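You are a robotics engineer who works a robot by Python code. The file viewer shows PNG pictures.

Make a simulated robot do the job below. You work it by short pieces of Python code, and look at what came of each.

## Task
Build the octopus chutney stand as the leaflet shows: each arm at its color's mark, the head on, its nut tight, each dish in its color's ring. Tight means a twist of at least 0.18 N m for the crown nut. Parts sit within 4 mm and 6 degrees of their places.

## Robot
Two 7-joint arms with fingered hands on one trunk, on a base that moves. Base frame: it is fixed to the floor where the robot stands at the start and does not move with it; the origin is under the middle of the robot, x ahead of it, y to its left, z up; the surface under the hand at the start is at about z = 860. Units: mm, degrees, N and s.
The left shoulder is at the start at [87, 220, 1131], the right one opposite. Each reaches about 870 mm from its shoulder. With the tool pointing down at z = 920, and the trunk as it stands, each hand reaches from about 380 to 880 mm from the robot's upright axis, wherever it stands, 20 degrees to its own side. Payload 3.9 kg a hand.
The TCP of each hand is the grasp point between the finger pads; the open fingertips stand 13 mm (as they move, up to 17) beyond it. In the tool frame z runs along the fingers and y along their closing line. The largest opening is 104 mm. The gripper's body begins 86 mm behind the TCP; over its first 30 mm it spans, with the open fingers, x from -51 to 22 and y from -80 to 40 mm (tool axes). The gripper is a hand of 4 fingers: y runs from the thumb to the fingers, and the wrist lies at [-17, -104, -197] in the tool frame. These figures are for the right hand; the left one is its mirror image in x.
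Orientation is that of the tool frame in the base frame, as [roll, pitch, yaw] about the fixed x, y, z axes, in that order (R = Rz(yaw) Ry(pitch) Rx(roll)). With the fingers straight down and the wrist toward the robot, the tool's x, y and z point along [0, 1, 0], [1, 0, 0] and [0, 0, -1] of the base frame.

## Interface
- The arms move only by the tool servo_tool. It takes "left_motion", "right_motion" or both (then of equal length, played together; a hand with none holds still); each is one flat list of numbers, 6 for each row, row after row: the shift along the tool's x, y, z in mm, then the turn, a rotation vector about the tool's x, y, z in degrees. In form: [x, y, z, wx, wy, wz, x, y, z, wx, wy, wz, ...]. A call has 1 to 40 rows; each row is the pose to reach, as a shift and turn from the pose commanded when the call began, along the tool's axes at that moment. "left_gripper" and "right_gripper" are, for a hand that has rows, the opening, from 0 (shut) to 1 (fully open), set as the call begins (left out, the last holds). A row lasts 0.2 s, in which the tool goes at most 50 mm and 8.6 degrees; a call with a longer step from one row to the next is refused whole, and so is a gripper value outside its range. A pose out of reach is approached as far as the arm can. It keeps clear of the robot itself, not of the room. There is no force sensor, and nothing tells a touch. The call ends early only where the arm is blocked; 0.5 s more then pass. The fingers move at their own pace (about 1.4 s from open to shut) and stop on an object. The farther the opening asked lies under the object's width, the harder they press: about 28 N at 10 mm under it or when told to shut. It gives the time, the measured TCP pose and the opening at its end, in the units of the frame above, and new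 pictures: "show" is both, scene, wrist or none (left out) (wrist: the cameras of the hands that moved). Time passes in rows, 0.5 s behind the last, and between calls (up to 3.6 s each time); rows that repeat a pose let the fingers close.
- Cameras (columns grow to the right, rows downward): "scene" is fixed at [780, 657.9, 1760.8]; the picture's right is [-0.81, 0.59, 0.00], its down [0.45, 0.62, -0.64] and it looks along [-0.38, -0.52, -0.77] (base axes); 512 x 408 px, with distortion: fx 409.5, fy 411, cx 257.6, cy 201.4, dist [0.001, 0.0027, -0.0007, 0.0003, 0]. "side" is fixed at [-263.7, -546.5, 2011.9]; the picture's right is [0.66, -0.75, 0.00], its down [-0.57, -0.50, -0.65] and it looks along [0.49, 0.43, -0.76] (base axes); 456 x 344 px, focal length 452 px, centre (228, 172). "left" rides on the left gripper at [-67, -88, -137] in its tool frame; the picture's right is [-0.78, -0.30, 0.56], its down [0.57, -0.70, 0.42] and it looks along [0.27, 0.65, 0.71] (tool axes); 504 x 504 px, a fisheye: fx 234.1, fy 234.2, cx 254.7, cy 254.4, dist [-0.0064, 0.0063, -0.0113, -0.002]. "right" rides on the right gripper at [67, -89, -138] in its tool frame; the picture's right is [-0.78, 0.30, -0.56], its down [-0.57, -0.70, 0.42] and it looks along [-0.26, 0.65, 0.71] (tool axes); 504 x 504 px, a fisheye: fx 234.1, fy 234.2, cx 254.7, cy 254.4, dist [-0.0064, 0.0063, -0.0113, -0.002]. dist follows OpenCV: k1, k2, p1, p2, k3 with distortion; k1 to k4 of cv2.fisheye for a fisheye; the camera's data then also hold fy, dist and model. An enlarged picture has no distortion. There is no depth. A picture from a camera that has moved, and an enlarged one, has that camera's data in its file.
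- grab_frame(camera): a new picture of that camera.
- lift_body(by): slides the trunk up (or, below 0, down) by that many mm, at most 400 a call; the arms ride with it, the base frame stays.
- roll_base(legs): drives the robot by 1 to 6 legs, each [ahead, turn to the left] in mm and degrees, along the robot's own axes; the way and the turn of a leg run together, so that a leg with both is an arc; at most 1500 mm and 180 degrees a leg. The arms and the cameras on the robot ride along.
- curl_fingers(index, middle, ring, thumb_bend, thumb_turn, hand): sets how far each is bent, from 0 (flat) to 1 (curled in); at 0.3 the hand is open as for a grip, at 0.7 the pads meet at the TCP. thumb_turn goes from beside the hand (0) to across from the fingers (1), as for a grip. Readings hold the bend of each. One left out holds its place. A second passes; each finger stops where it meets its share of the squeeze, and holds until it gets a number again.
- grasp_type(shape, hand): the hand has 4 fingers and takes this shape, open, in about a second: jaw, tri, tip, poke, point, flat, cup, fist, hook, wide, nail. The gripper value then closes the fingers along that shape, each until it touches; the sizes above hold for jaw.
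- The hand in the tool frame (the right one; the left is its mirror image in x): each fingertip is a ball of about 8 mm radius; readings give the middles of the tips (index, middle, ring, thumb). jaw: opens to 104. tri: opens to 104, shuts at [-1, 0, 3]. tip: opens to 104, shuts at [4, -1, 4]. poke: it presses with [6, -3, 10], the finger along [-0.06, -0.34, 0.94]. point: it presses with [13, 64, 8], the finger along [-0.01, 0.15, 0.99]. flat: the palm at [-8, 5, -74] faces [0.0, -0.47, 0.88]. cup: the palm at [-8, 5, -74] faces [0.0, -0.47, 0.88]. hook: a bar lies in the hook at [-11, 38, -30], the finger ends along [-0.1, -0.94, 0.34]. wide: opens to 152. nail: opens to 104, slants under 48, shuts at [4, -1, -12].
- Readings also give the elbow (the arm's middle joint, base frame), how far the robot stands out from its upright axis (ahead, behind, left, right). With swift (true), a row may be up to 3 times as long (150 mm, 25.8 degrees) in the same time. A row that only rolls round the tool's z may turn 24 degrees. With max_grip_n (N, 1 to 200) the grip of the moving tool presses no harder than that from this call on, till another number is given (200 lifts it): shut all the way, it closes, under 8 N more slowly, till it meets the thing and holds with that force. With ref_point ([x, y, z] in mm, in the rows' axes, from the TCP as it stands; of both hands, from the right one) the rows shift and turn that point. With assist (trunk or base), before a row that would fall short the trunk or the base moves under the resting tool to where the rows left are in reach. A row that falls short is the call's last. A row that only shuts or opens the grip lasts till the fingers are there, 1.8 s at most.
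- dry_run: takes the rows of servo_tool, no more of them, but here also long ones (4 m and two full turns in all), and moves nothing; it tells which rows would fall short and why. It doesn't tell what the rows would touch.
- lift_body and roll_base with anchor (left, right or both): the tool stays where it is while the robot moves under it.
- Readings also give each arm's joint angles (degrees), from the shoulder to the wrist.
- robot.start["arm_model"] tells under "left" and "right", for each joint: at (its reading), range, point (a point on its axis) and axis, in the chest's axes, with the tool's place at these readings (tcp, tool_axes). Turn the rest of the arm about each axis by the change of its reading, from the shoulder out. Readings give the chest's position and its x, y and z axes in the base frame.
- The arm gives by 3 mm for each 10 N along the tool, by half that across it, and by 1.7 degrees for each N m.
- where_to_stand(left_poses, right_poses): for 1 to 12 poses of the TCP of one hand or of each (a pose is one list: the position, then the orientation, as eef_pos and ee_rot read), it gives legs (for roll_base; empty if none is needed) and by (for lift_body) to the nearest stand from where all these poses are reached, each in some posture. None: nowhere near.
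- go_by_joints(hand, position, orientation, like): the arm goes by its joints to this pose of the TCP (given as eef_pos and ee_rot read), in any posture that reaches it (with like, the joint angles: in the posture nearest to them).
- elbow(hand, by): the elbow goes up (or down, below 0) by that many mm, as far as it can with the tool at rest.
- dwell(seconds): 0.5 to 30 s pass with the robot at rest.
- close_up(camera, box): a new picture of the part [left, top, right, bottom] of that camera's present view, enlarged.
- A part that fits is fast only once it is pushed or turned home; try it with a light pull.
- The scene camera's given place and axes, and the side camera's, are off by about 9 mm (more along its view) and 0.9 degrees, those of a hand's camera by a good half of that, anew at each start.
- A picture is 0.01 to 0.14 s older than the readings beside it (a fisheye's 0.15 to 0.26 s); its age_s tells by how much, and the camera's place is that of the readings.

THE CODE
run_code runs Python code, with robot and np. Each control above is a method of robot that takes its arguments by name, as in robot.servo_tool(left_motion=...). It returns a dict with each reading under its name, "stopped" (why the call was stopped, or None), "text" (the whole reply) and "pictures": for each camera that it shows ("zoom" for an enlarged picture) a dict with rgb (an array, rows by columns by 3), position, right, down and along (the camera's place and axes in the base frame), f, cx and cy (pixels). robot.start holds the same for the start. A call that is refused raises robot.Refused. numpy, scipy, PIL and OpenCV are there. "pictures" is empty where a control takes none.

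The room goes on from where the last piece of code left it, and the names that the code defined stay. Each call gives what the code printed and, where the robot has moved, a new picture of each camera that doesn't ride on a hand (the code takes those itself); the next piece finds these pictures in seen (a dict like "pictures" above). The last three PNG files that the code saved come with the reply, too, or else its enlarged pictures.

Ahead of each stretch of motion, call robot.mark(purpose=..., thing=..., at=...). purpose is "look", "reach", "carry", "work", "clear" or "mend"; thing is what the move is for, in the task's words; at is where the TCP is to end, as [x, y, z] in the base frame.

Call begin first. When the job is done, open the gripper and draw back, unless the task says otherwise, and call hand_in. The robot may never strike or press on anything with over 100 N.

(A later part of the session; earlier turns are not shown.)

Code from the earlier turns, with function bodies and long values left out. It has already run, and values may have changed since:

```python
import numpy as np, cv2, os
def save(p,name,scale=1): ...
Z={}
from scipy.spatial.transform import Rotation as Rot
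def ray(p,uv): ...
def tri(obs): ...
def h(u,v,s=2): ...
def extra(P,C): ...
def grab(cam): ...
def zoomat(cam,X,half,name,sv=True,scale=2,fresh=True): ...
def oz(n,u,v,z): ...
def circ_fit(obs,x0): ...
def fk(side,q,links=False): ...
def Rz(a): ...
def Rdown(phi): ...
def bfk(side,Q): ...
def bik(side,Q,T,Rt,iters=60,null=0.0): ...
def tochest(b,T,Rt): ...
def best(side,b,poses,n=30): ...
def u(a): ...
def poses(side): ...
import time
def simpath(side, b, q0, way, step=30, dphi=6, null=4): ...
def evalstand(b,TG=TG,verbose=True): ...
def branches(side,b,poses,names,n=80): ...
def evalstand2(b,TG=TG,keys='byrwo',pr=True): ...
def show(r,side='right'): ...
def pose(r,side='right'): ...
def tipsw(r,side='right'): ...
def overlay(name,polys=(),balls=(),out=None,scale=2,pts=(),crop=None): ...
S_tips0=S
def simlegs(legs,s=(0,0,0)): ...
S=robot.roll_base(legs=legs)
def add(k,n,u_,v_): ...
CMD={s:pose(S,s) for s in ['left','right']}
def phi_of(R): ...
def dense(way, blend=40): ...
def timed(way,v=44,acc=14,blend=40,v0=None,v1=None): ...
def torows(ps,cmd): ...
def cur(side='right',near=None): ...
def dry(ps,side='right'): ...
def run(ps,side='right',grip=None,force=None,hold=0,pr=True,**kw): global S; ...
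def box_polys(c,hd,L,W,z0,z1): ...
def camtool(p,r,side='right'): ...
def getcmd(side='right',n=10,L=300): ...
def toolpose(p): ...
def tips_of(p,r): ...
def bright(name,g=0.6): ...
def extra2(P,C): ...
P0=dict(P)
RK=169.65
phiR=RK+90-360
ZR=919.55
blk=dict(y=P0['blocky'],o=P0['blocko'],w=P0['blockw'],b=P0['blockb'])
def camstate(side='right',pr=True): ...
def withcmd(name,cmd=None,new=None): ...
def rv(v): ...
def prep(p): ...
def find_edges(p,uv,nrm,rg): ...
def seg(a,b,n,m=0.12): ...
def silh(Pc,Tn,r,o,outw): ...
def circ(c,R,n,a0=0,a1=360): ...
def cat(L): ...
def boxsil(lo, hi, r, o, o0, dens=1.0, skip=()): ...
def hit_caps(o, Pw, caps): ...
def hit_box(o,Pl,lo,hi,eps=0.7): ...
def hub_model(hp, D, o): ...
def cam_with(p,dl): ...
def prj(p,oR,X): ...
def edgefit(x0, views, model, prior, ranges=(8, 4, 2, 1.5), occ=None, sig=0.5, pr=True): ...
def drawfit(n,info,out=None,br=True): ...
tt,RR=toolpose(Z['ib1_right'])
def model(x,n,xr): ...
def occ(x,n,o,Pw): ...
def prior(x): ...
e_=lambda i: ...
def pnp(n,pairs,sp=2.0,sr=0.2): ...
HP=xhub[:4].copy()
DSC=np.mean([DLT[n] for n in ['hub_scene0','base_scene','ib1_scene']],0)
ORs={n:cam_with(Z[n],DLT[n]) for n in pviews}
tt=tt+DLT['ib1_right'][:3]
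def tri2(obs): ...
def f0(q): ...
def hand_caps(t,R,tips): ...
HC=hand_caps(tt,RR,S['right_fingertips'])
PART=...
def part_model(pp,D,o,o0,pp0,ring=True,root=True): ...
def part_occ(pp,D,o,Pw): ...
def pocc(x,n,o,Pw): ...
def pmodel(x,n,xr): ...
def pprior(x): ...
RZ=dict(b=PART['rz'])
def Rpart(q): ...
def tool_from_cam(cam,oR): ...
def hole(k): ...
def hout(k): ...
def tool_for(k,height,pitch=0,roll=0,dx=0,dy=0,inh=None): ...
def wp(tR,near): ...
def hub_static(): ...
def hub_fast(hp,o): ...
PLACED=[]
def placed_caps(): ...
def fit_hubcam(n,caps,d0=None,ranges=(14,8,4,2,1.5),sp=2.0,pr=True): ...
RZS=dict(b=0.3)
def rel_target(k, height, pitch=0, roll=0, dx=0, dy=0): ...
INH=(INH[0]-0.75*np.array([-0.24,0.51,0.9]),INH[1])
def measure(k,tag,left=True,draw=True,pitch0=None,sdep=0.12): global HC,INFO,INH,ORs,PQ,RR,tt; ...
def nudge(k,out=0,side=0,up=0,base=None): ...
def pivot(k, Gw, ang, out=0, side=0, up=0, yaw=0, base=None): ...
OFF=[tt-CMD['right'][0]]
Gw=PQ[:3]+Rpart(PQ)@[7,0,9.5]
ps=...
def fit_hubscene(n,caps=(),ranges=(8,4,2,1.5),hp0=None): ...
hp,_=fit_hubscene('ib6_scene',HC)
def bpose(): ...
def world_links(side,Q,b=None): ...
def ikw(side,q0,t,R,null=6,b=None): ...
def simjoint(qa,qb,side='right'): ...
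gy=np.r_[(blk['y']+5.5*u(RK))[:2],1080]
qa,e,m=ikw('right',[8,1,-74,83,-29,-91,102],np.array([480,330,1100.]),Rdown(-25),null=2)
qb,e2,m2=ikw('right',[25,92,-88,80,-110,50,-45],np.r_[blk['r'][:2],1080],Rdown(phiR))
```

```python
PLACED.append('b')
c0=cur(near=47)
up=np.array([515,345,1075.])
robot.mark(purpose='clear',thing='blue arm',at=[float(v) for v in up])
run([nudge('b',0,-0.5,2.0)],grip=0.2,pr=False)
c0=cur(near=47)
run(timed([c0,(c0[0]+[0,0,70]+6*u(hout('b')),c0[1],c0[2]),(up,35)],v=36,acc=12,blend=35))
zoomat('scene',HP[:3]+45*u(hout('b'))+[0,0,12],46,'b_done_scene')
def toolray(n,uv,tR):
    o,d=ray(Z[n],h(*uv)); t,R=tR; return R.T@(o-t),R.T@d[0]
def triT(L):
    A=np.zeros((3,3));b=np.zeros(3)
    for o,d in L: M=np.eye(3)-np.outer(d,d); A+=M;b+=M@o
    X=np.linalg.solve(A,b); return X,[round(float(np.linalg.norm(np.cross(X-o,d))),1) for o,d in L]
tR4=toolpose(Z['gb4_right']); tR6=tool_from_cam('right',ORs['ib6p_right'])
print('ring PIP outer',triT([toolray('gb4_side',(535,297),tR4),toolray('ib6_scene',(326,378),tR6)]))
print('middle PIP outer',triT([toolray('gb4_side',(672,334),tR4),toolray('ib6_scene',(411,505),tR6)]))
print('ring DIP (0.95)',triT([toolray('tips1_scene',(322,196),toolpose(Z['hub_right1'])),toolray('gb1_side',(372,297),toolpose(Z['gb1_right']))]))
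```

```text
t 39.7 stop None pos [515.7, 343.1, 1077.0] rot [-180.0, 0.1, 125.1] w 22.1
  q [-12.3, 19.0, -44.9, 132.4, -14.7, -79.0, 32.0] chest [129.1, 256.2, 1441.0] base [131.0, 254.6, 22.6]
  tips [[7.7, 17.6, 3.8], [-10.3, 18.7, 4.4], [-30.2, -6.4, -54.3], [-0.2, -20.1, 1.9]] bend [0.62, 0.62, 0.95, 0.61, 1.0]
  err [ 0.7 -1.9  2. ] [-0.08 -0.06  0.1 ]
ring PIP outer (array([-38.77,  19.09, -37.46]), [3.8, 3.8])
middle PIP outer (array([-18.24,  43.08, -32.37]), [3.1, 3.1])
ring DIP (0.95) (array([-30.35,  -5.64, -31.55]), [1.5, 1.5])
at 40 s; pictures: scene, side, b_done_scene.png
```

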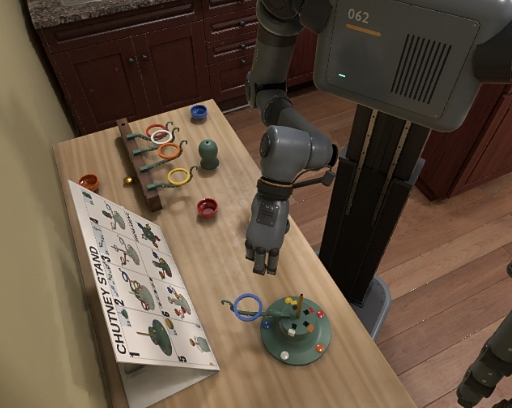

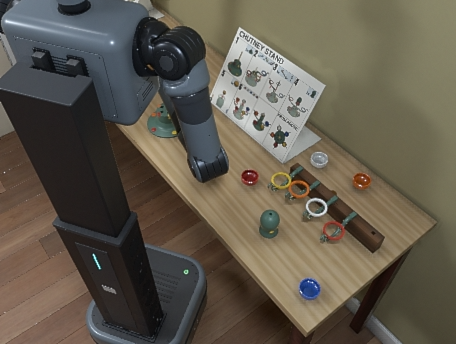

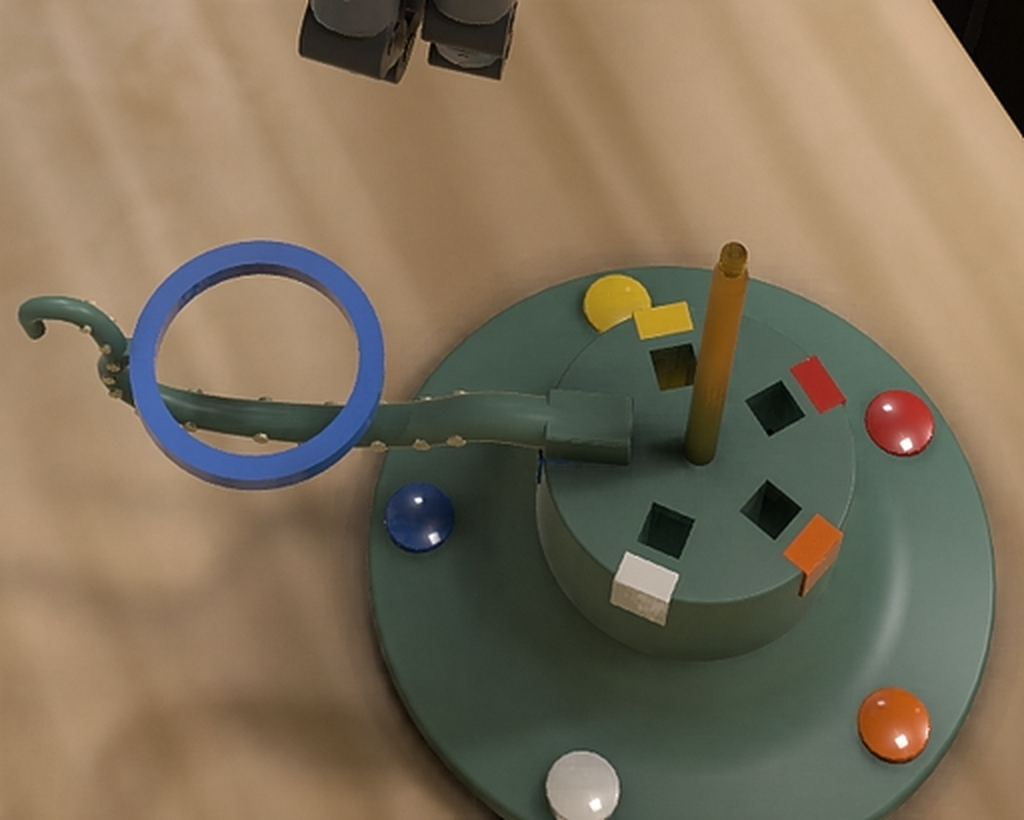

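```python
TILT=np.array([-0.5,7.0,0])
def Rtilt(phi,tilt): return Rdown(phi)@rv(tilt)
def eul(R): return [float(v) for v in Rot.from_matrix(R).as_euler('xyz',degrees=True)]
rc0=(P0['rackA']+P0['rackB'])/2; rc1=(P0['rackC']+P0['rackD'])/2; dd=(rc1-rc0)/np.linalg.norm(rc1-rc0)
PEG={k:rc0+dd*((blk[k]-rc0)@dd) for k in 'yowrb'}
for k in PEG: PEG[k][2]=ZR
print({k:(v.round(1),round(float((v-rc0)@dd),1)) for k,v in PEG.items()},np.linalg.norm(rc1-rc0))
g=PEG['y']+12.5*u(RK)+[0,0,10.8]
ga=np.r_[g[:2],1035]
qa=np.array(S['right_joint angles'])
qb,e,m=ikw('right',[48,88,-92,105,-113,70,-25],ga,Rtilt(phiR,TILT),null=3); print(qb,e,m); simjoint(qa,qb)
```

```text
{'y': (array([ 589.1, -102.3,  919.6]), 28.9), 'o': (array([ 575.5, -176.6,  919.6]), 104.4), 'w': (array([ 562.2, -249.4,  919.6]), 178.4), 'r': (array([ 548.7, -323.4,  919.6]), 253.7), 'b': (array([ 535.2, -397.5,  919.6]), 329.0)} 358.4906071344636
[  41.17  102.79  -85.7   115.51 -121.21   75.55  -16.07] 2.731392816307069e-13 28.490427615425872
  tcp [ 516.  343. 1077.] z [ 0. -0. -1.] wrist [ 440.  270. 1274.] elbow [ 266.   -8. 1163.]
  tcp [ 560.  368. 1113.] z [ 0.39  0.03 -0.92] wrist [ 432.  273. 1269.] elbow [ 306.  -34. 1174.]
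  tcp [ 574.  398. 1153.] z [ 0.69  0.14 -0.71] wrist [ 426.  270. 1261.] elbow [ 346.  -58. 1192.]
  tcp [ 558.  427. 1179.] z [ 0.83  0.33 -0.46] wrist [ 425.  261. 1248.] elbow [ 382.  -78. 1218.]
  tcp [ 522.  441. 1177.] z [ 0.79  0.56 -0.24] wrist [ 429.  246. 1233.] elbow [ 413.  -97. 1250.]
  tcp [ 483.  429. 1143.] z [ 0.62  0.77 -0.16] wrist [ 440.  223. 1219.] elbow [ 438. -113. 1287.]
  tcp [ 459.  381. 1086.] z [ 0.39  0.89 -0.24] wrist [ 457.  194. 1207.] elbow [ 455. -126. 1328.]
  tcp [ 462.  296. 1026.] z [ 0.19  0.87 -0.45] wrist [ 480.  157. 1200.] elbow [ 464. -139. 1372.]
  tcp [492. 179. 987.] z [ 0.09  0.69 -0.72] wrist [ 506.  114. 1200.] elbow [ 463. -149. 1415.]
  tcp [537.  41. 987.] z [ 0.08  0.37 -0.93] wrist [ 533.   65. 1209.] elbow [ 453. -158. 1457.]
  tcp [ 577. -100. 1035.] z [ 0.12 -0.03 -0.99] wrist [ 556.   12. 1227.] elbow [ 433. -165. 1495.]
at 40 s; pictures: none, as the robot has not moved
```

```python
def hand_spheres(tips,side='right'):
    sx=np.array([1 if side=='right' else -1,1,1]); tp=np.array(tips)*sx
    c=hand_caps(np.zeros(3),np.eye(3),tp)+[(np.array([70,-95,-145.]),np.array([70,-95,-145.]),27),(np.array([70,-95,-150.]),np.array([10,-70,-155.]),9)]
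    L=[]
    for a,b,r in c:
        for s in np.linspace(0,1,max(1,int(np.linalg.norm(b-a)/(0.7*r))+1)): L.append(np.r_[(a+s*(b-a))*sx,r])
    return np.array(L)
def arm_pts(O,hd,k):
    e=u(hd); z=np.array([0,0,1.]); rz=RZ[k]; L=[]
    for s in np.linspace(-2,118,16): L.append(np.r_[O+s*e+z*(np.interp(s,[0,25,50,84,110,118],[6,8,(8+rz-28)/2,rz-30,rz-22,rz-8])),7])
    for a in range(0,360,15): L.append(np.r_[O+84*e+27.5*u(a)+z*(rz-3),4.2])
    for s,zz in [(119,0),(121,12),(128,21),(135,18),(136,8)]: L.append(np.r_[O+s*e+z*(rz+zz),4.5])
    return L
ONRACK=list('yowr')
EXTRA={}
def obstacles(skip=()):
    Ob={'post':[np.r_[HP[:2],z,4] for z in np.linspace(HP[2],HP[2]+100,20)]}
    for k in PLACED: Ob['stand '+k]=arm_pts(hole(k),hout(k),k)
    for k in ONRACK: Ob['rack '+k]=arm_pts(PEG[k],RK,k)
    a,b,c,d=P0['Lbr'],P0['Lbl'],P0['Ltr'],P0['Ltl']
    Ob['leaflet']=[np.r_[(a+(b-a)*s)*(1-t)+(c+(d-c)*s)*t,2] for s in np.linspace(0,1,30) for t in np.linspace(0,1,22)]
    Ob['binder']=[np.r_[x_,715,z,3] for x_ in np.linspace(470,700,16) for z in np.linspace(870,1080,14)]
    Ob.update(EXTRA)
    return {k:np.array(v) for k,v in Ob.items() if k not in skip}
def clearance(ps,tips=None,held=None,skip=(),side='right',lim=60):
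    Hs=hand_spheres(tips if tips is not None else S[side+'_fingertips'],side)
    if held is not None: Hs=np.r_[Hs,held]
    Ob=obstacles(skip); out={}
    for i,(t,R) in enumerate(ps):
        Pw=Hs[:,:3]@R.T+t
        for k,O in Ob.items():
            D=np.linalg.norm(Pw[:,None]-O[None,:,:3],axis=2)-Hs[:,3:4]-O[None,:,3]; j=np.unravel_index(D.argmin(),D.shape)
            if D[j]<out.get(k,(1e9,))[0]: out[k]=(round(float(D[j]),1),i,Hs[j[0],:3].round(0))
    print({k:v for k,v in out.items() if v[0]<lim})
Q=qa+np.linspace(0,1,30)[:,None]*(qb-qa); T,R,PP=world_links('right',Q); clearance(list(zip(T,R)),lim=120)
clearance([(g,Rtilt(phiR,TILT))],skip=['rack y'])
```

```text
{'post': (58.9, 17, array([ 8., 18.,  4.])), 'stand b': (103.5, 21, array([ -0., -20.,   2.])), 'rack y': (52.3, 27, array([ -9.,  35., -10.])), 'rack o': (66.7, 28, array([ -9.,  35., -10.])), 'rack w': (118.4, 29, array([ -9.,  35., -10.])), 'leaflet': (102.7, 28, array([ -0., -20.,   2.]))}
{'rack o': (6.4, 0, array([-32.,  40., -45.])), 'leaflet': (54.9, 0, array([  70.,  -95., -145.]))}
at 40 s; pictures: none, as the robot has not moved
```

```python
robot.mark(purpose='reach',thing='yellow arm',at=[float(v) for v in g])
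S=robot.go_by_joints(hand='right',position=[float(v) for v in ga],orientation=eul(Rtilt(phiR,TILT)),like=[float(v) for v in qb]); show(S); print(S['text'][:200])
t_,R_,e=getcmd(n=8); CMD['right']=(t_,R_); print(t_-ga,np.degrees(Rot.from_matrix(R_@Rtilt(phiR,TILT).T).as_rotvec()))
# whole way: down, up, to the base
ty=hole('y')+12*u(hout('y'))+[0,0,11]
way=[cur(near=phiR),(g,phiR,TILT),(np.r_[g[:2],1040],phiR,TILT),(ty+[-10,-50,100],hout('y')+90,TILT*0),(ty,hout('y')+90,TILT*0)]
r=dry(timed(way,blend=5))
```

```text
t 43.6 stop None pos [576.8, -100.2, 1035.9] rot [179.4, -7.0, -10.4] w 22.1
  q [34.6, 102.9, -78.7, 115.5, -121.2, 76.0, -16.5] chest [130.3, 257.1, 1442.6] base [131.0, 254.6, 22.7]
  tips [[7.7, 17.6, 3.8], [-10.3, 18.7, 4.4], [-30.2, -6.4, -54.3], [-0.2, -20.1, 1.9]] bend [0.62, 0.62, 0.95, 0.61, 1.0]
time_s: 43.6
left_eef_pos: [564.2, 679.0, 1466.6]
left_ee_rot: [179.9, 0.0, 112.7]
left_gripper_width: 103.6
left_shape: jaw
left_bend: [0.3, 0.3, 0.3, 0.3, 0.98]
left_fingertips: [[-11.8, 59.2, 3.3],
[ 0.09  0.25 -0.25] [-0.02  0.02 -0.02]
21 every row is in reach
right fingertips at the last pose, as now bent (base frame): [[504.0, 389.0, 938.0], [496.0, 372.0, 938.0], [466.0, 365.0, 996.0], [466.0, 398.0, 939.0]]
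at 44 s; pictures: scene, side
```

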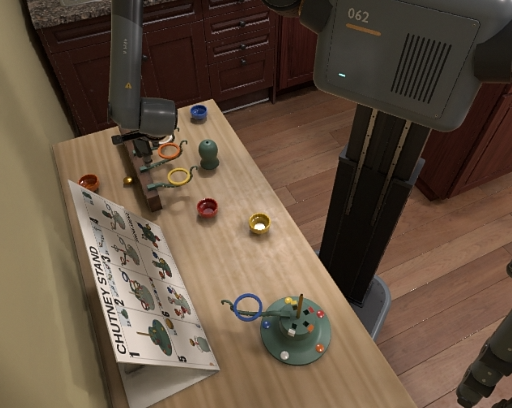

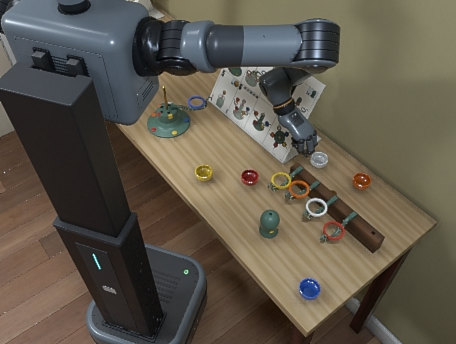

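```python
zoomat('scene',[540,-135,935],32,'rk_scene',sv=False)
zoomat('side',[540,-135,935],27,'rk1_side',sv=False)
zoomat('side',[515,-285,935],30,'rk2_side',sv=False)
zoomat('right',[560,-125,925],60,'rk_right',sv=False)
Z['a1_scene'].pop('g',None)
def rack_edges(rp,o,lo=0,hi=358.5):
    # rp: x,y of the near end's middle, z top, heading of the arms, half width
    c=np.array(rp[:3]); e=u(rp[3]); f=u(rp[3]+90); w=rp[4]
    return cat([seg(c+w*e+lo*f,c+w*e+hi*f,60,0.01),seg(c-w*e+lo*f,c-w*e+hi*f,60,0.01),seg(c-w*e,c+w*e,8)])
def block_only(pp,D,o,o0,pp0):
    R=Rpart(pp); ol=R.T@(o-pp[:3]); ol0=Rpart(pp0).T@(o0-pp0[:3])
    Pl,Tl=cat(boxsil([-D['bx0'],-D['bw'],0],[D['bx1'],D['bw'],D['bh']],D['rb'],ol,ol0,(12,8,8),skip=[(0,1),(2,-1)])); return Pl@R.T+pp[:3],Tl@R.T
ks='yowr'
rviews={'a1_scene':'yow','a2_scene':'wr','rk1_side':'yo','rk2_side':'wr','a1_right':'yo','rack2_right':'wr','rk_right':'yo'}
vl=list(rviews)
def rmodel(x,n,xr):
    oR=cam_with(Z[n],x[33+6*vl.index(n):39+6*vl.index(n)]); L=[rack_edges(x[:5],oR[0])]
    for k in rviews[n]:
        j=5+7*ks.index(k); q=x[j:j+7]; q0=xr[j:j+7]
        L+=[block_only(q,PART,oR[0],oR[0],q0),part_model(q,dict(PART,rz=q[6]),oR[0],oR[0],q0,root=False)]
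    return (oR,)+cat(L)
def rocc(x,n,o,Pw):
    m=np.zeros(len(Pw),bool); low=Pw[:,2]<x[2]+0.2
    for k in 'yowrb': m|=low&hit_caps(o,Pw,[(PEG[k]+[0,0,6],PEG[k]+[0,0,8]+50*u(RK),10)])
    if n=='rk_right': m|=hit_caps(o,Pw,hand_caps(*toolpose(Z[n]),S['right_fingertips']))
    if n=='rack2_right': m|=hit_caps(o,Pw,hand_caps(*toolpose(Z[n]),S_tips0['right_fingertips']))
    return m
x0=np.r_[rc0[:2],ZR,RK,15.85]
for k in ks: x0=np.r_[x0,PEG[k]+[0,0,0.7],RK,2.6,0,RZ[k]]
x0=np.r_[x0,np.zeros(6*len(vl))]
for i,n in enumerate(vl):
    if 'scene' in n: x0[33+6*i:39+6*i]=0
xp=x0.copy()
def rprior(x):
    r=[]
    for i,n in enumerate(vl):
        s=(0.3,0.03) if Z[n]['cam'] in('scene','side') else (1.5,0.2)
        r+=list(x[33+6*i:36+6*i]/s[0])+list(x[36+6*i:39+6*i]/s[1])
    for i,k in enumerate(ks):
        q=x[5+7*i:12+7*i]; r+=[(q[2]-x[2]-16*np.sin(np.radians(q[4])))/0.3,((q[:3]-x[:3])@u(x[3]))/0.5,(q[4]-2.6)/0.7,q[5]/1.5,(q[3]-x[3])/2]
    return np.array(r)
t0=time.time(); xr_,sd,info=edgefit(x0,vl,rmodel,rprior,(6,3,1.5),rocc); print(time.time()-t0)
print('rack',xr_[:5],sd[:5])
for i,k in enumerate(ks): print(k,xr_[5+7*i:12+7*i],xr_[5+7*i:12+7*i]-xp[5+7*i:12+7*i])
print(xr_[33:].reshape(-1,6))
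drawfit('rk_right',info); drawfit('rk1_side',info); drawfit('a1_scene',info)
```

```text
a1_scene n 350 med|e| 0.12 inl 337
   a2_scene n 232 med|e| 0.11 inl 221
   rk1_side n 279 med|e| 0.16 inl 241
   rk2_side n 284 med|e| 0.22 inl 247
   a1_right n 163 med|e| 0.18 inl 140
   rack2_right n 241 med|e| 0.19 inl 227
   rk_right n 138 med|e| 0.10 inl 123
114.52530479431152
rack [593.64 -74.09 920.21 169.63  15.67] [0.34 0.34 0.41 0.02 0.02]
y [ 588.   -103.18  920.2   169.77    2.24    0.03   17.37] [-1.12 -0.89 -0.05  0.12 -0.36  0.03 -1.25]
o [ 574.47 -176.93  920.34  169.71    2.05   -0.02   49.99] [-1.07 -0.36  0.09  0.06 -0.55 -0.02 -1.82]
w [ 561.17 -249.99  920.85  169.68    1.97   -0.1    38.99] [-1.06 -0.6   0.6   0.03 -0.63 -0.1  -1.43]
r [ 547.68 -323.73  920.89  169.69    2.1    -0.      6.08] [-1.03 -0.3   0.64  0.04 -0.5  -0.   -0.35]
[[-0.14  0.1   0.15 -0.01 -0.   -0.02]
 [-0.08 -0.08  0.   -0.02  0.01 -0.02]
 [ 0.16 -0.12 -0.05 -0.02  0.02 -0.01]
 [ 0.18  0.04 -0.1   0.02  0.01 -0.01]
 [-1.32  0.41 -1.11 -0.13 -0.23  0.09]
 [-0.98  0.4   0.46  0.   -0.18 -0.06]
 [-0.54  0.48  0.89 -0.01 -0.1  -0.08]]
at 44 s; pictures: rk_right_fit.png, rk1_side_fit.png, a1_scene_fit.png
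```

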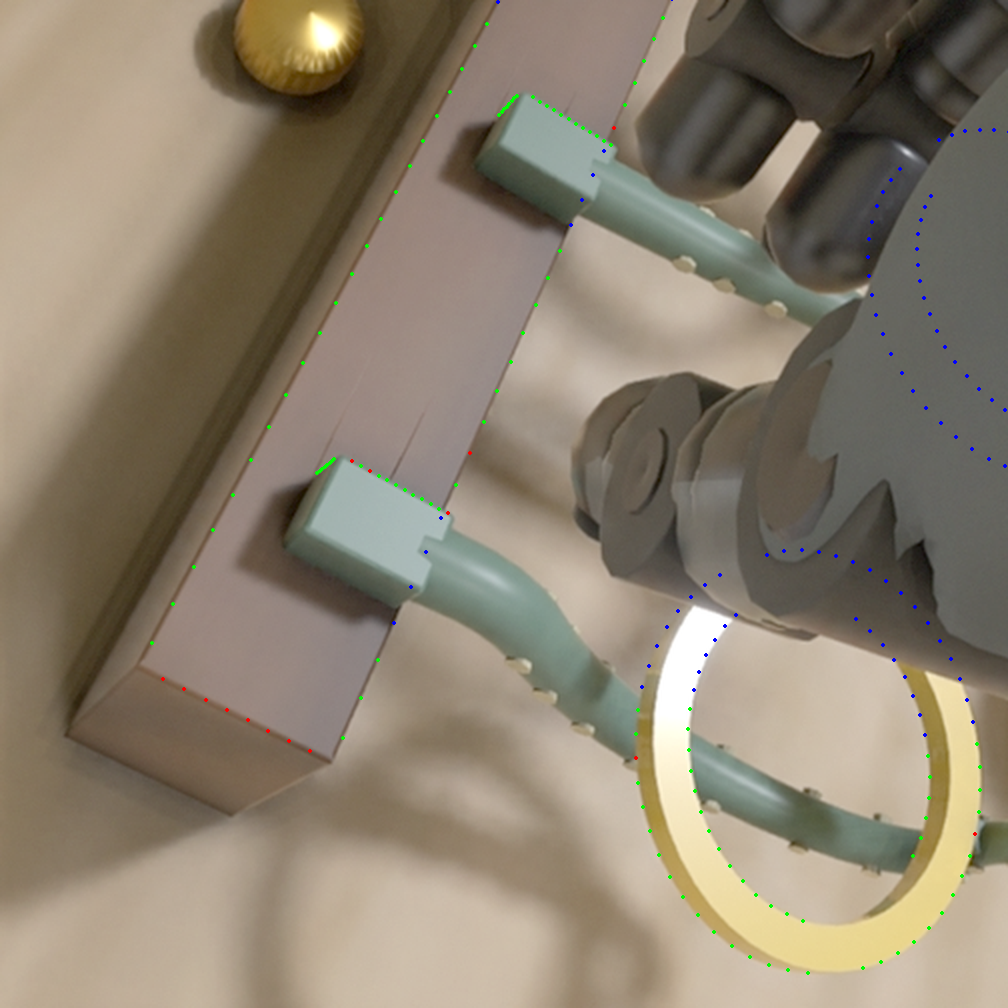

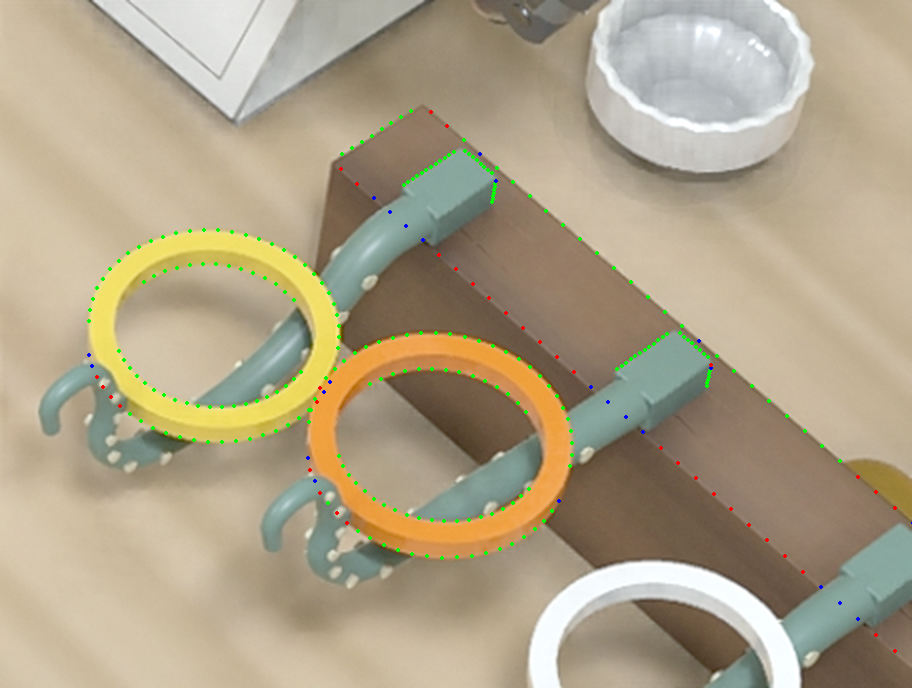

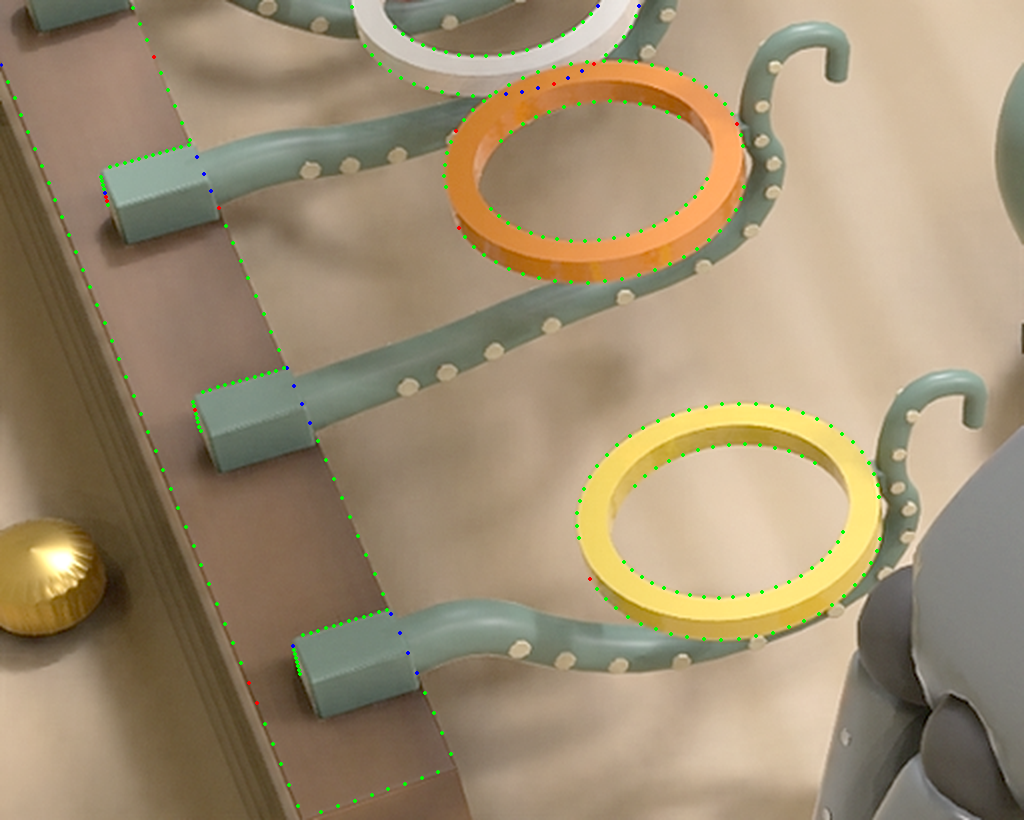

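```python
RACK=xr_[:5].copy(); RQ={k:xr_[5+7*i:12+7*i].copy() for i,k in enumerate('yowr')}
RZ.update(y=17.2,o=50.0,w=39.0,r=6.1); RZS.update(y=.3,o=.3,w=.3,r=.3)
for k in RQ: PEG[k]=np.r_[RQ[k][:2],RQ[k][2]-0.55]
def rack_measure(k,tag,d0=None):
    global tt,RR,INFO
    pr_=grab('right'); tc,Rc=CMD['right']; t_,R_=toolpose(pr_); d0=np.r_[(tc-t_)*0.7,0,0,0]
    zoomat('right',PEG[k]+[0,0,5],50,tag+'_right',sv=False,fresh=False)
    zoomat('right',PEG[k]+84*u(RK)+[0,0,RZ[k]-5],50,tag+'r_right',sv=False,fresh=False)
    caps=hand_caps(tc,Rc,S['right_fingertips']); q=RQ[k]; s0=(PEG[k]-RACK[:3])@u(RK+90)
    def model(x,n,xr):
        oR=cam_with(Z[n],x)
        if n.endswith('r_right'): return (oR,)+part_model(q,dict(PART,rz=q[6]),oR[0],oR[0],q,root=False)
        Pm,Tm=rack_edges(RACK,oR[0],max(0,s0-50),min(358,s0+60))
        return (oR,)+cat([(Pm[:120],Tm[:120]),block_only(q,PART,oR[0],oR[0],q)])
    def occ(x,n,o,Pw):
        if n.endswith('r_right'): return part_occ(q,PART,o,Pw)|hit_caps(Rc.T@(o-tc),(Pw-tc)@Rc,[([0,-18,2],[-2,-36,-35],10),([-2,-36,-35],[-5,-25,-90],14)])
        return hit_caps(o,Pw,caps)|((Pw[:,2]<RACK[2]+0.2)&hit_caps(o,Pw,[(PEG[k]+[0,0,6],PEG[k]+[0,0,8]+50*u(RK),10)]))
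    x,sd,INFO=edgefit(d0,[tag+'_right',tag+'r_right'],model,lambda x:np.r_[(x[:3]-d0[:3])/2,x[3:]/0.2],(16,9,5,3,1.5),occ)
    tt,RR=tool_from_cam('right',cam_with(Z[tag+'_right'],x))
    print('  delta',x,'sd',sd[:3],'| tool-cmd',tt-tc,np.degrees(Rot.from_matrix(RR@Rc.T).as_rotvec()))
    tl=(np.array(S['right_fingertips'])@RR.T+tt-PEG[k])@Rz(RK); print('  tips rel peg (out,side,up)',tl[[0,1,3]].round(1).tolist())
    drawfit(tag+'_right',INFO); drawfit(tag+'r_right',INFO)
    return tt-tc
g=PEG['y']+12.0*u(RK)+[0,0,10.8]
robot.mark(purpose='reach',thing='yellow arm',at=[float(v) for v in g])
run(timed([cur(near=phiR),(g+[0,0,45],phiR,TILT),(g+[0,0,15],phiR,TILT)],v=30,acc=8,blend=20,v1=1.5),grip=0.23,hold=1)
off=rack_measure('y','gy1')
```

```text
t 45.4 stop None pos [576.5, -101.1, 946.9] rot [179.4, -7.0, -10.5] w 24.1
  q [35.8, 88.8, -88.0, 102.8, -126.6, 70.9, -11.3] chest [131.2, 255.8, 1438.1] base [131.0, 254.6, 22.7]
  tips [[9.2, 19.6, 4.8], [-11.4, 19.7, 4.0], [-30.2, -6.4, -54.3], [-0.2, -20.1, 1.9]] bend [0.61, 0.61, 0.95, 0.6, 1.0]
  err [ 0.31 -0.08  1.45] [-0.1   0.02 -0.19]
   gy1_right n 77 med|e| 0.52 inl 47
   gy1r_right n 33 med|e| 0.21 inl 32
  delta [-1.33  2.13  1.33 -0.37 -0.36  0.42] sd [0.21 0.39 0.23] | tool-cmd [-0.85  0.88  1.74] [-0.17 -0.18  0.3 ]
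  tips rel peg (out,side,up) [[3.2, 18.9, 24.2], [23.7, 19.1, 22.4], [13.0, -20.8, 25.4]]
at 45 s; pictures: scene, side, gy1_right_fit.png, gy1r_right_fit.png
```

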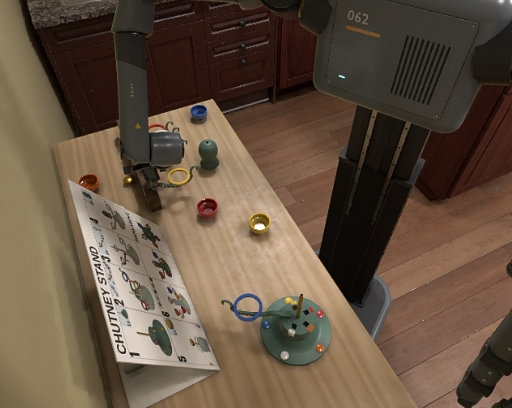

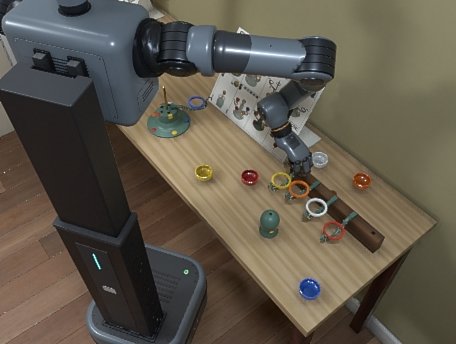

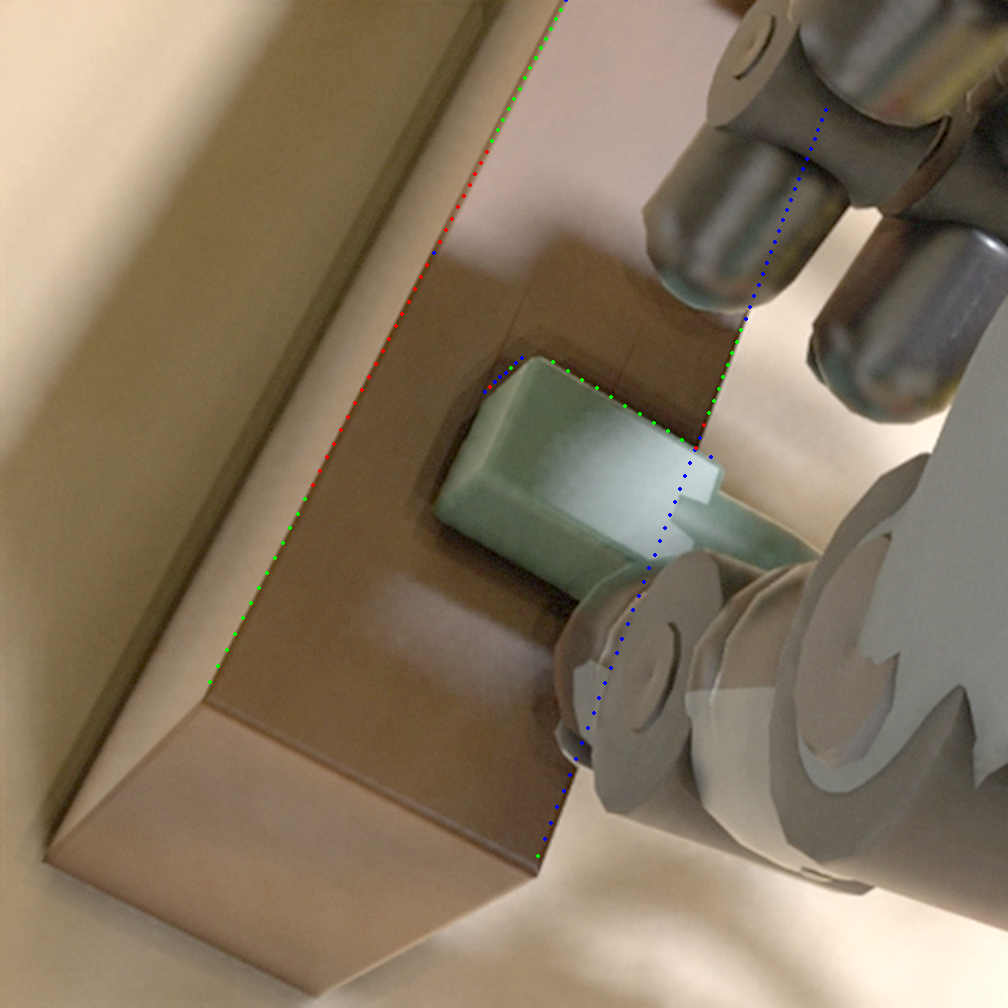

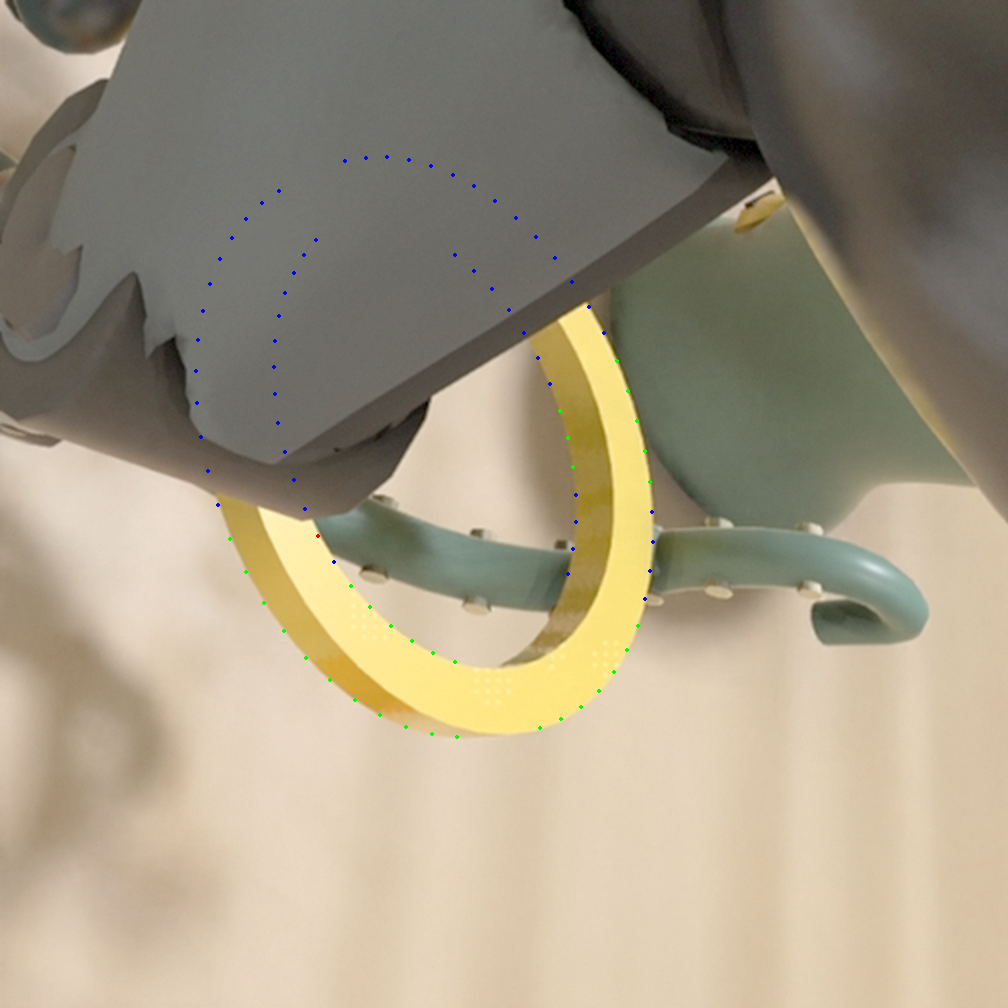

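```python
gc=g-np.array([off[0]*0.8,off[1]*0.8,2.1])
run(timed([cur(near=phiR),(gc+[0,0,8],phiR,TILT),(gc,phiR,TILT)],v=8,acc=5,blend=4),pr=False)
run([CMD['right']],grip=0,force=22)
zoomat('right',g,36,'gy2_right',sv=False); save(Z[bright('gy2_right')],'gy2_right.png',2)
```

```text
t 48.7 stop None pos [577.9, -98.9, 933.0] rot [-180.0, -7.1, -10.4] w 5.6
  q [35.0, 86.6, -88.0, 100.3, -127.2, 69.6, -10.9] chest [128.2, 257.3, 1438.6] base [131.0, 254.6, 22.7]
  tips [[8.0, 12.7, 4.0], [-11.4, 12.2, 3.4], [-30.7, -7.6, -60.4], [-0.6, -10.9, 3.2]] bend [0.66, 0.67, 0.99, 0.7, 1.0]
  err [1.03 2.83 4.65] [ 0.47 -0.19 -0.02]
at 49 s; pictures: scene, side, gy2_right.png
```

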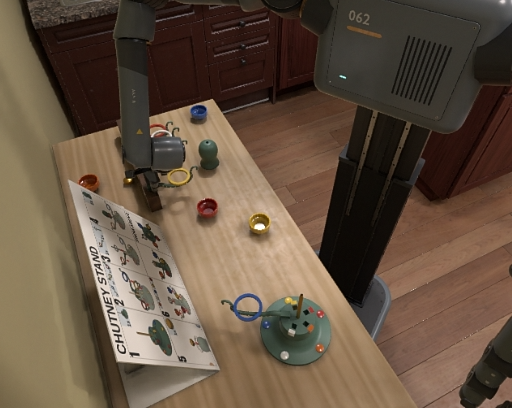

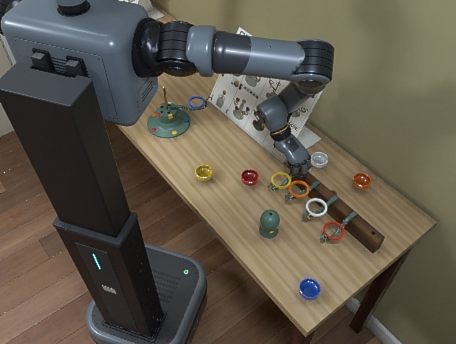

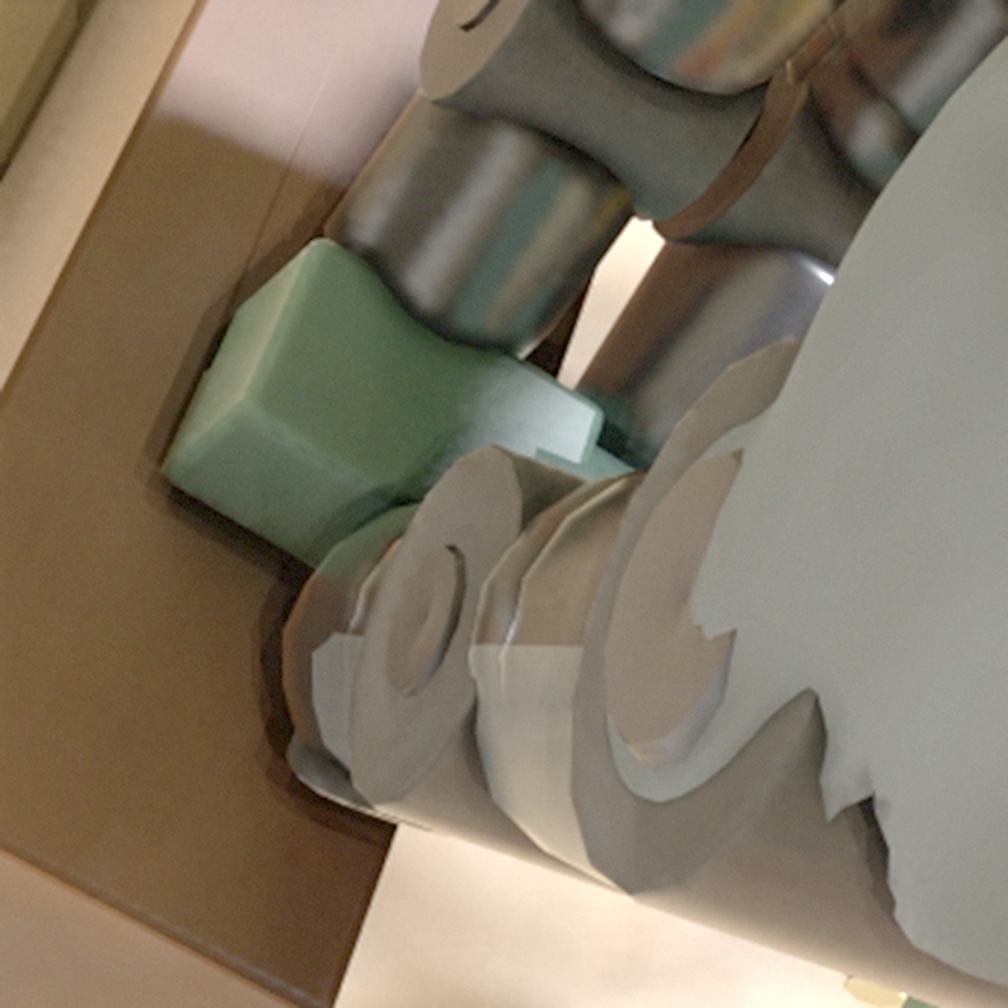

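```python
ONRACK.remove('y')
GL=np.array([7.0,0,9.5])
def inhand(k,tag,guess,gy=None):
    # pose of the held arm in the tool frame from the hand camera alone
    global INH,INFO
    pr_=grab('right'); t_,R_=toolpose(pr_); O=t_+R_@guess[0]; Rp=R_@guess[1]
    zoomat('right',O-Rp@[0,0,9],26,tag+'p_right',sv=False,fresh=False)
    zoomat('right',O+Rp@[84,0,RZ[k]-3],50,tag+'r_right',sv=False,fresh=False)
    pv=[tag+'p_right',tag+'r_right']; OR={n:cam_with(Z[n],np.zeros(6)) for n in pv}; hc=hand_caps(t_,R_,S['right_fingertips'])
    tp=np.array(S['right_fingertips']); gy=(tp[0,1]+tp[3,1])/2+0.4 if gy is None else gy
    yaw=np.degrees(np.arctan2(Rp[1,0],Rp[0,0])); w=np.degrees(Rot.from_matrix(Rz(-yaw)@Rp).as_rotvec())
    def model(x,n,xr):
        oR=OR[n]; return (oR,)+part_model(x,dict(PART,rz=RZ[k]),oR[0],oR[0],xr,ring='r_' in n,root='r_' not in n)
    def occ(x,n,o,Pw):
        m=part_occ(x,PART,o,Pw)
        if n.endswith('r_right'): return m|hit_caps(R_.T@(o-t_),(Pw-t_)@R_,[([0,-10,2],[-2,-30,-35],9),([-2,-30,-35],[-5,-22,-90],13)])
        return m|hit_caps(o,Pw,[(a,b,r-1.5) for a,b,r in hc])
    def pri(x):
        G=R_.T@(x[:3]+Rpart(x)@GL-t_); return np.array([(G[1]-gy)/0.25])
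    best=None
    for dp in (0,3,-3,6):
        q0=np.r_[O,yaw,w[1]+dp,w[0]]; q0[:3]=O+Rp@GL-Rpart(q0)@GL
        x,sd,info=edgefit(q0,pv,model,pri,(26,16,9,5,3,1.5),occ,pr=False); sc=sum((np.abs(v[3][v[2]])<0.8).sum() for v in info.values())
        if best is None or sc>best[0]: best=(sc,x,info)
        if sc>=88: break
    sc,x,INFO=best; INH=(R_.T@(x[:3]-t_),R_.T@Rpart(x))
    print('  inliers',sc,'O in hand',INH[0],'grip pt',INH[0]+INH[1]@GL,'yaw',x[3]-phi_of(R_)+90,'pitch',x[4],'roll',x[5])
    for n in pv: drawfit(n,INFO)
Rg=Rtilt(phiR,TILT); guess=(Rg.T@(RQ['y'][:3]-(g+[0,0,0.8])),Rg.T@Rpart(RQ['y'])); print(guess[0])
robot.mark(purpose='carry',thing='yellow arm',at=[float(v) for v in ty])
run(timed([cur(near=phiR),(g+[0,0,6]-[off[0],off[1],0],phiR,TILT),(g+[0,0,45]-[off[0],off[1],0],phiR,TILT)],v=12,acc=4,blend=3,v1=4))
inhand('y','gy3',guess)
```

```text
[10.56 -0.1  12.43]
t 50.4 stop None pos [577.2, -102.3, 975.0] rot [179.4, -7.0, -10.5] w 5.0
  q [36.8, 93.7, -86.6, 107.3, -125.0, 72.3, -12.9] chest [129.3, 256.4, 1438.5] base [131.0, 254.6, 22.6]
  tips [[8.0, 12.7, 4.0], [-11.4, 12.2, 3.4], [-29.6, -3.8, -64.5], [-0.8, -9.8, 2.4]] bend [0.66, 0.66, 1.0, 0.7, 1.0]
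  err [ 0.16 -0.4  -0.45] [-0.1   0.02 -0.19]
  inliers 87 O in hand [10.43  2.39 13.04] grip pt [3.79 2.71 3.29] yaw 359.3988903992347 pitch 4.640662414756579 roll -2.1070330639552894
at 50 s; pictures: scene, side, gy3p_right_fit.png, gy3r_right_fit.png
```

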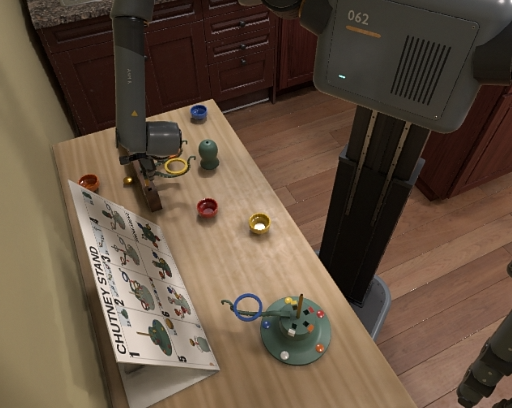

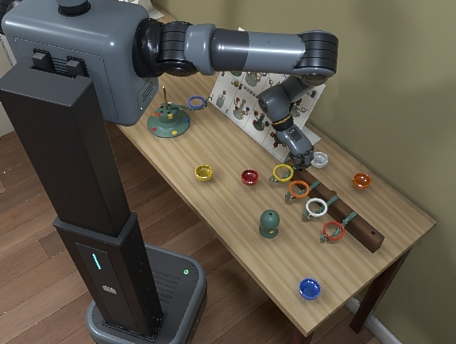

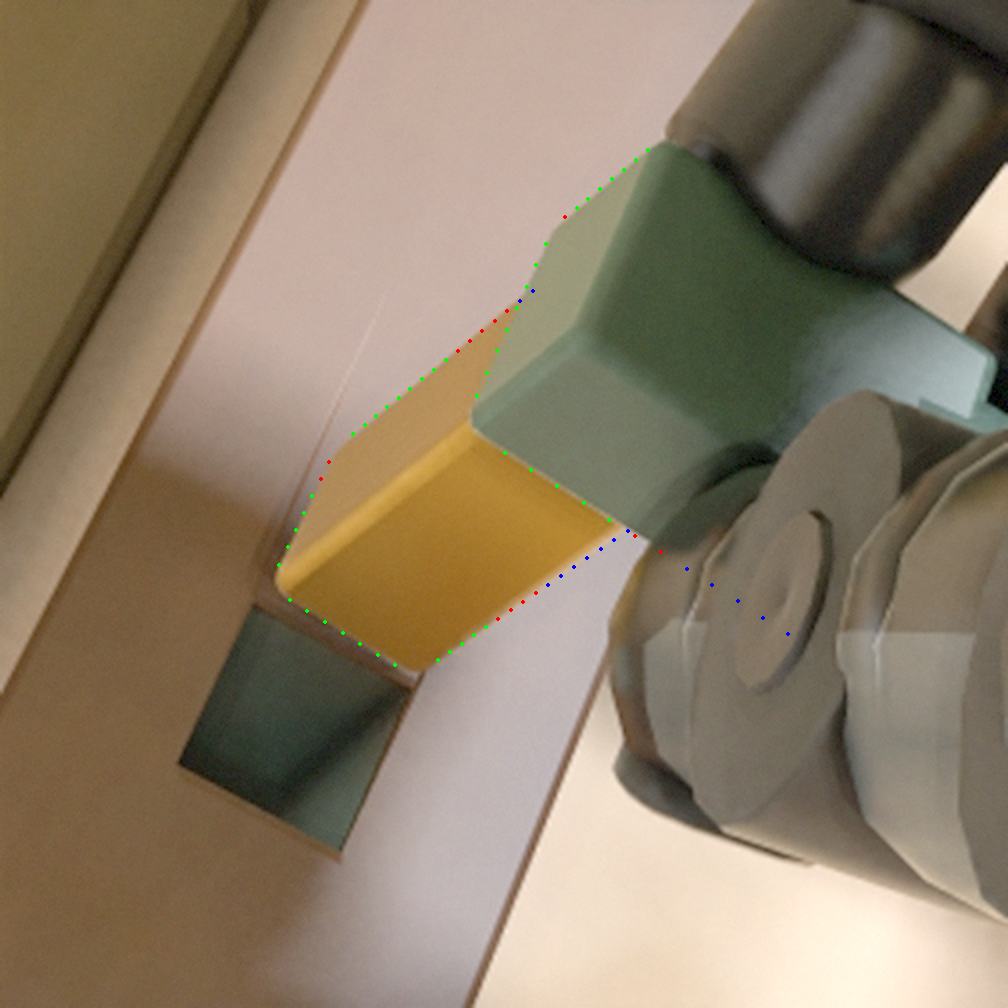

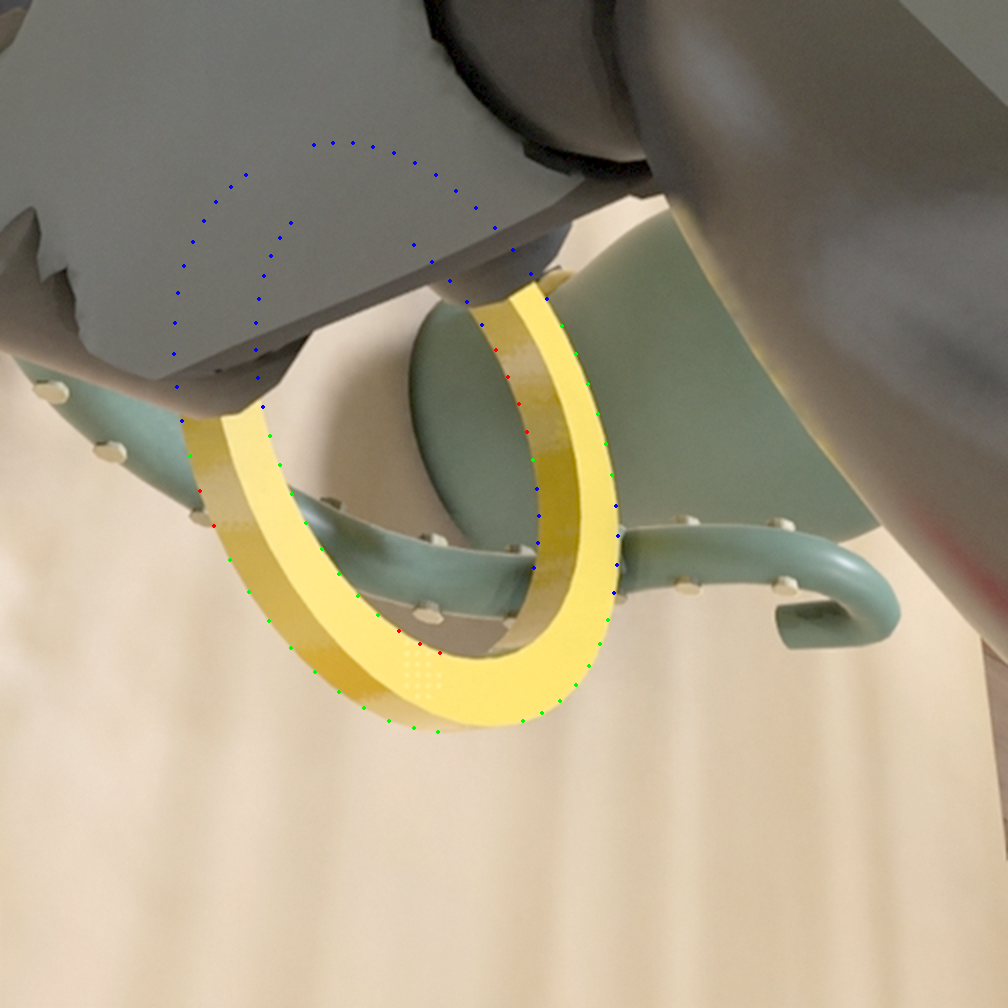

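```python
def held_spheres(k,inh=None):
    inh=inh or INH; L=np.array(arm_pts(np.zeros(3),0,k)+[np.r_[0,0,z,6.5] for z in (-4,-10,-16,-21)]); L[:,:3]=L[:,:3]@inh[1].T+inh[0]; return L
EXTRA['head']=[np.r_[375.7,-147,z,28] for z in (875,895,918)]
OFF=[np.array([-0.8,-1.0,1.4])]
def carry_path(k,mid,near,zc=1045,hgt=5.0,pitch=0.0):
    c0=cur(near=phiR); tg,Rg=tool_for(k,hgt,pitch=pitch); w=wp((tg-OFF[0],Rg),near); e=u(hout(k))
    way=[c0,(np.r_[c0[0][:2],zc],c0[1],c0[2])]+[(np.r_[m[0],m[1],zc],m[2],(c0[2]+w[2])/2) for m in mid]+[(np.r_[(w[0]+14*e)[:2],zc],w[1],w[2]),(w[0]+[0,0,18]+2*e,w[1],w[2]),w]
    return timed(way,v=42,acc=10,blend=[0,45]+[80]*len(mid)+[45,12,0],v1=1.2)
ps=carry_path('y',[],hout('y')+90,zc=1030,pitch=0.0)
clearance(ps,held=held_spheres('y')); r=dry(ps)
```

```text
{'post': (7.8, 17, array([13.,  3.,  7.])), 'stand b': (10.4, 17, array([10.,  2., 34.])), 'rack o': (12.5, 0, array([-73.,  29.,  -3.]))}
18 every row is in reach
right fingertips at the last pose, as now bent (base frame): [[499.0, 395.0, 971.0], [490.0, 378.0, 970.0], [464.0, 366.0, 1036.0], [474.0, 397.0, 970.0]]
at 50 s; pictures: scene, side
```

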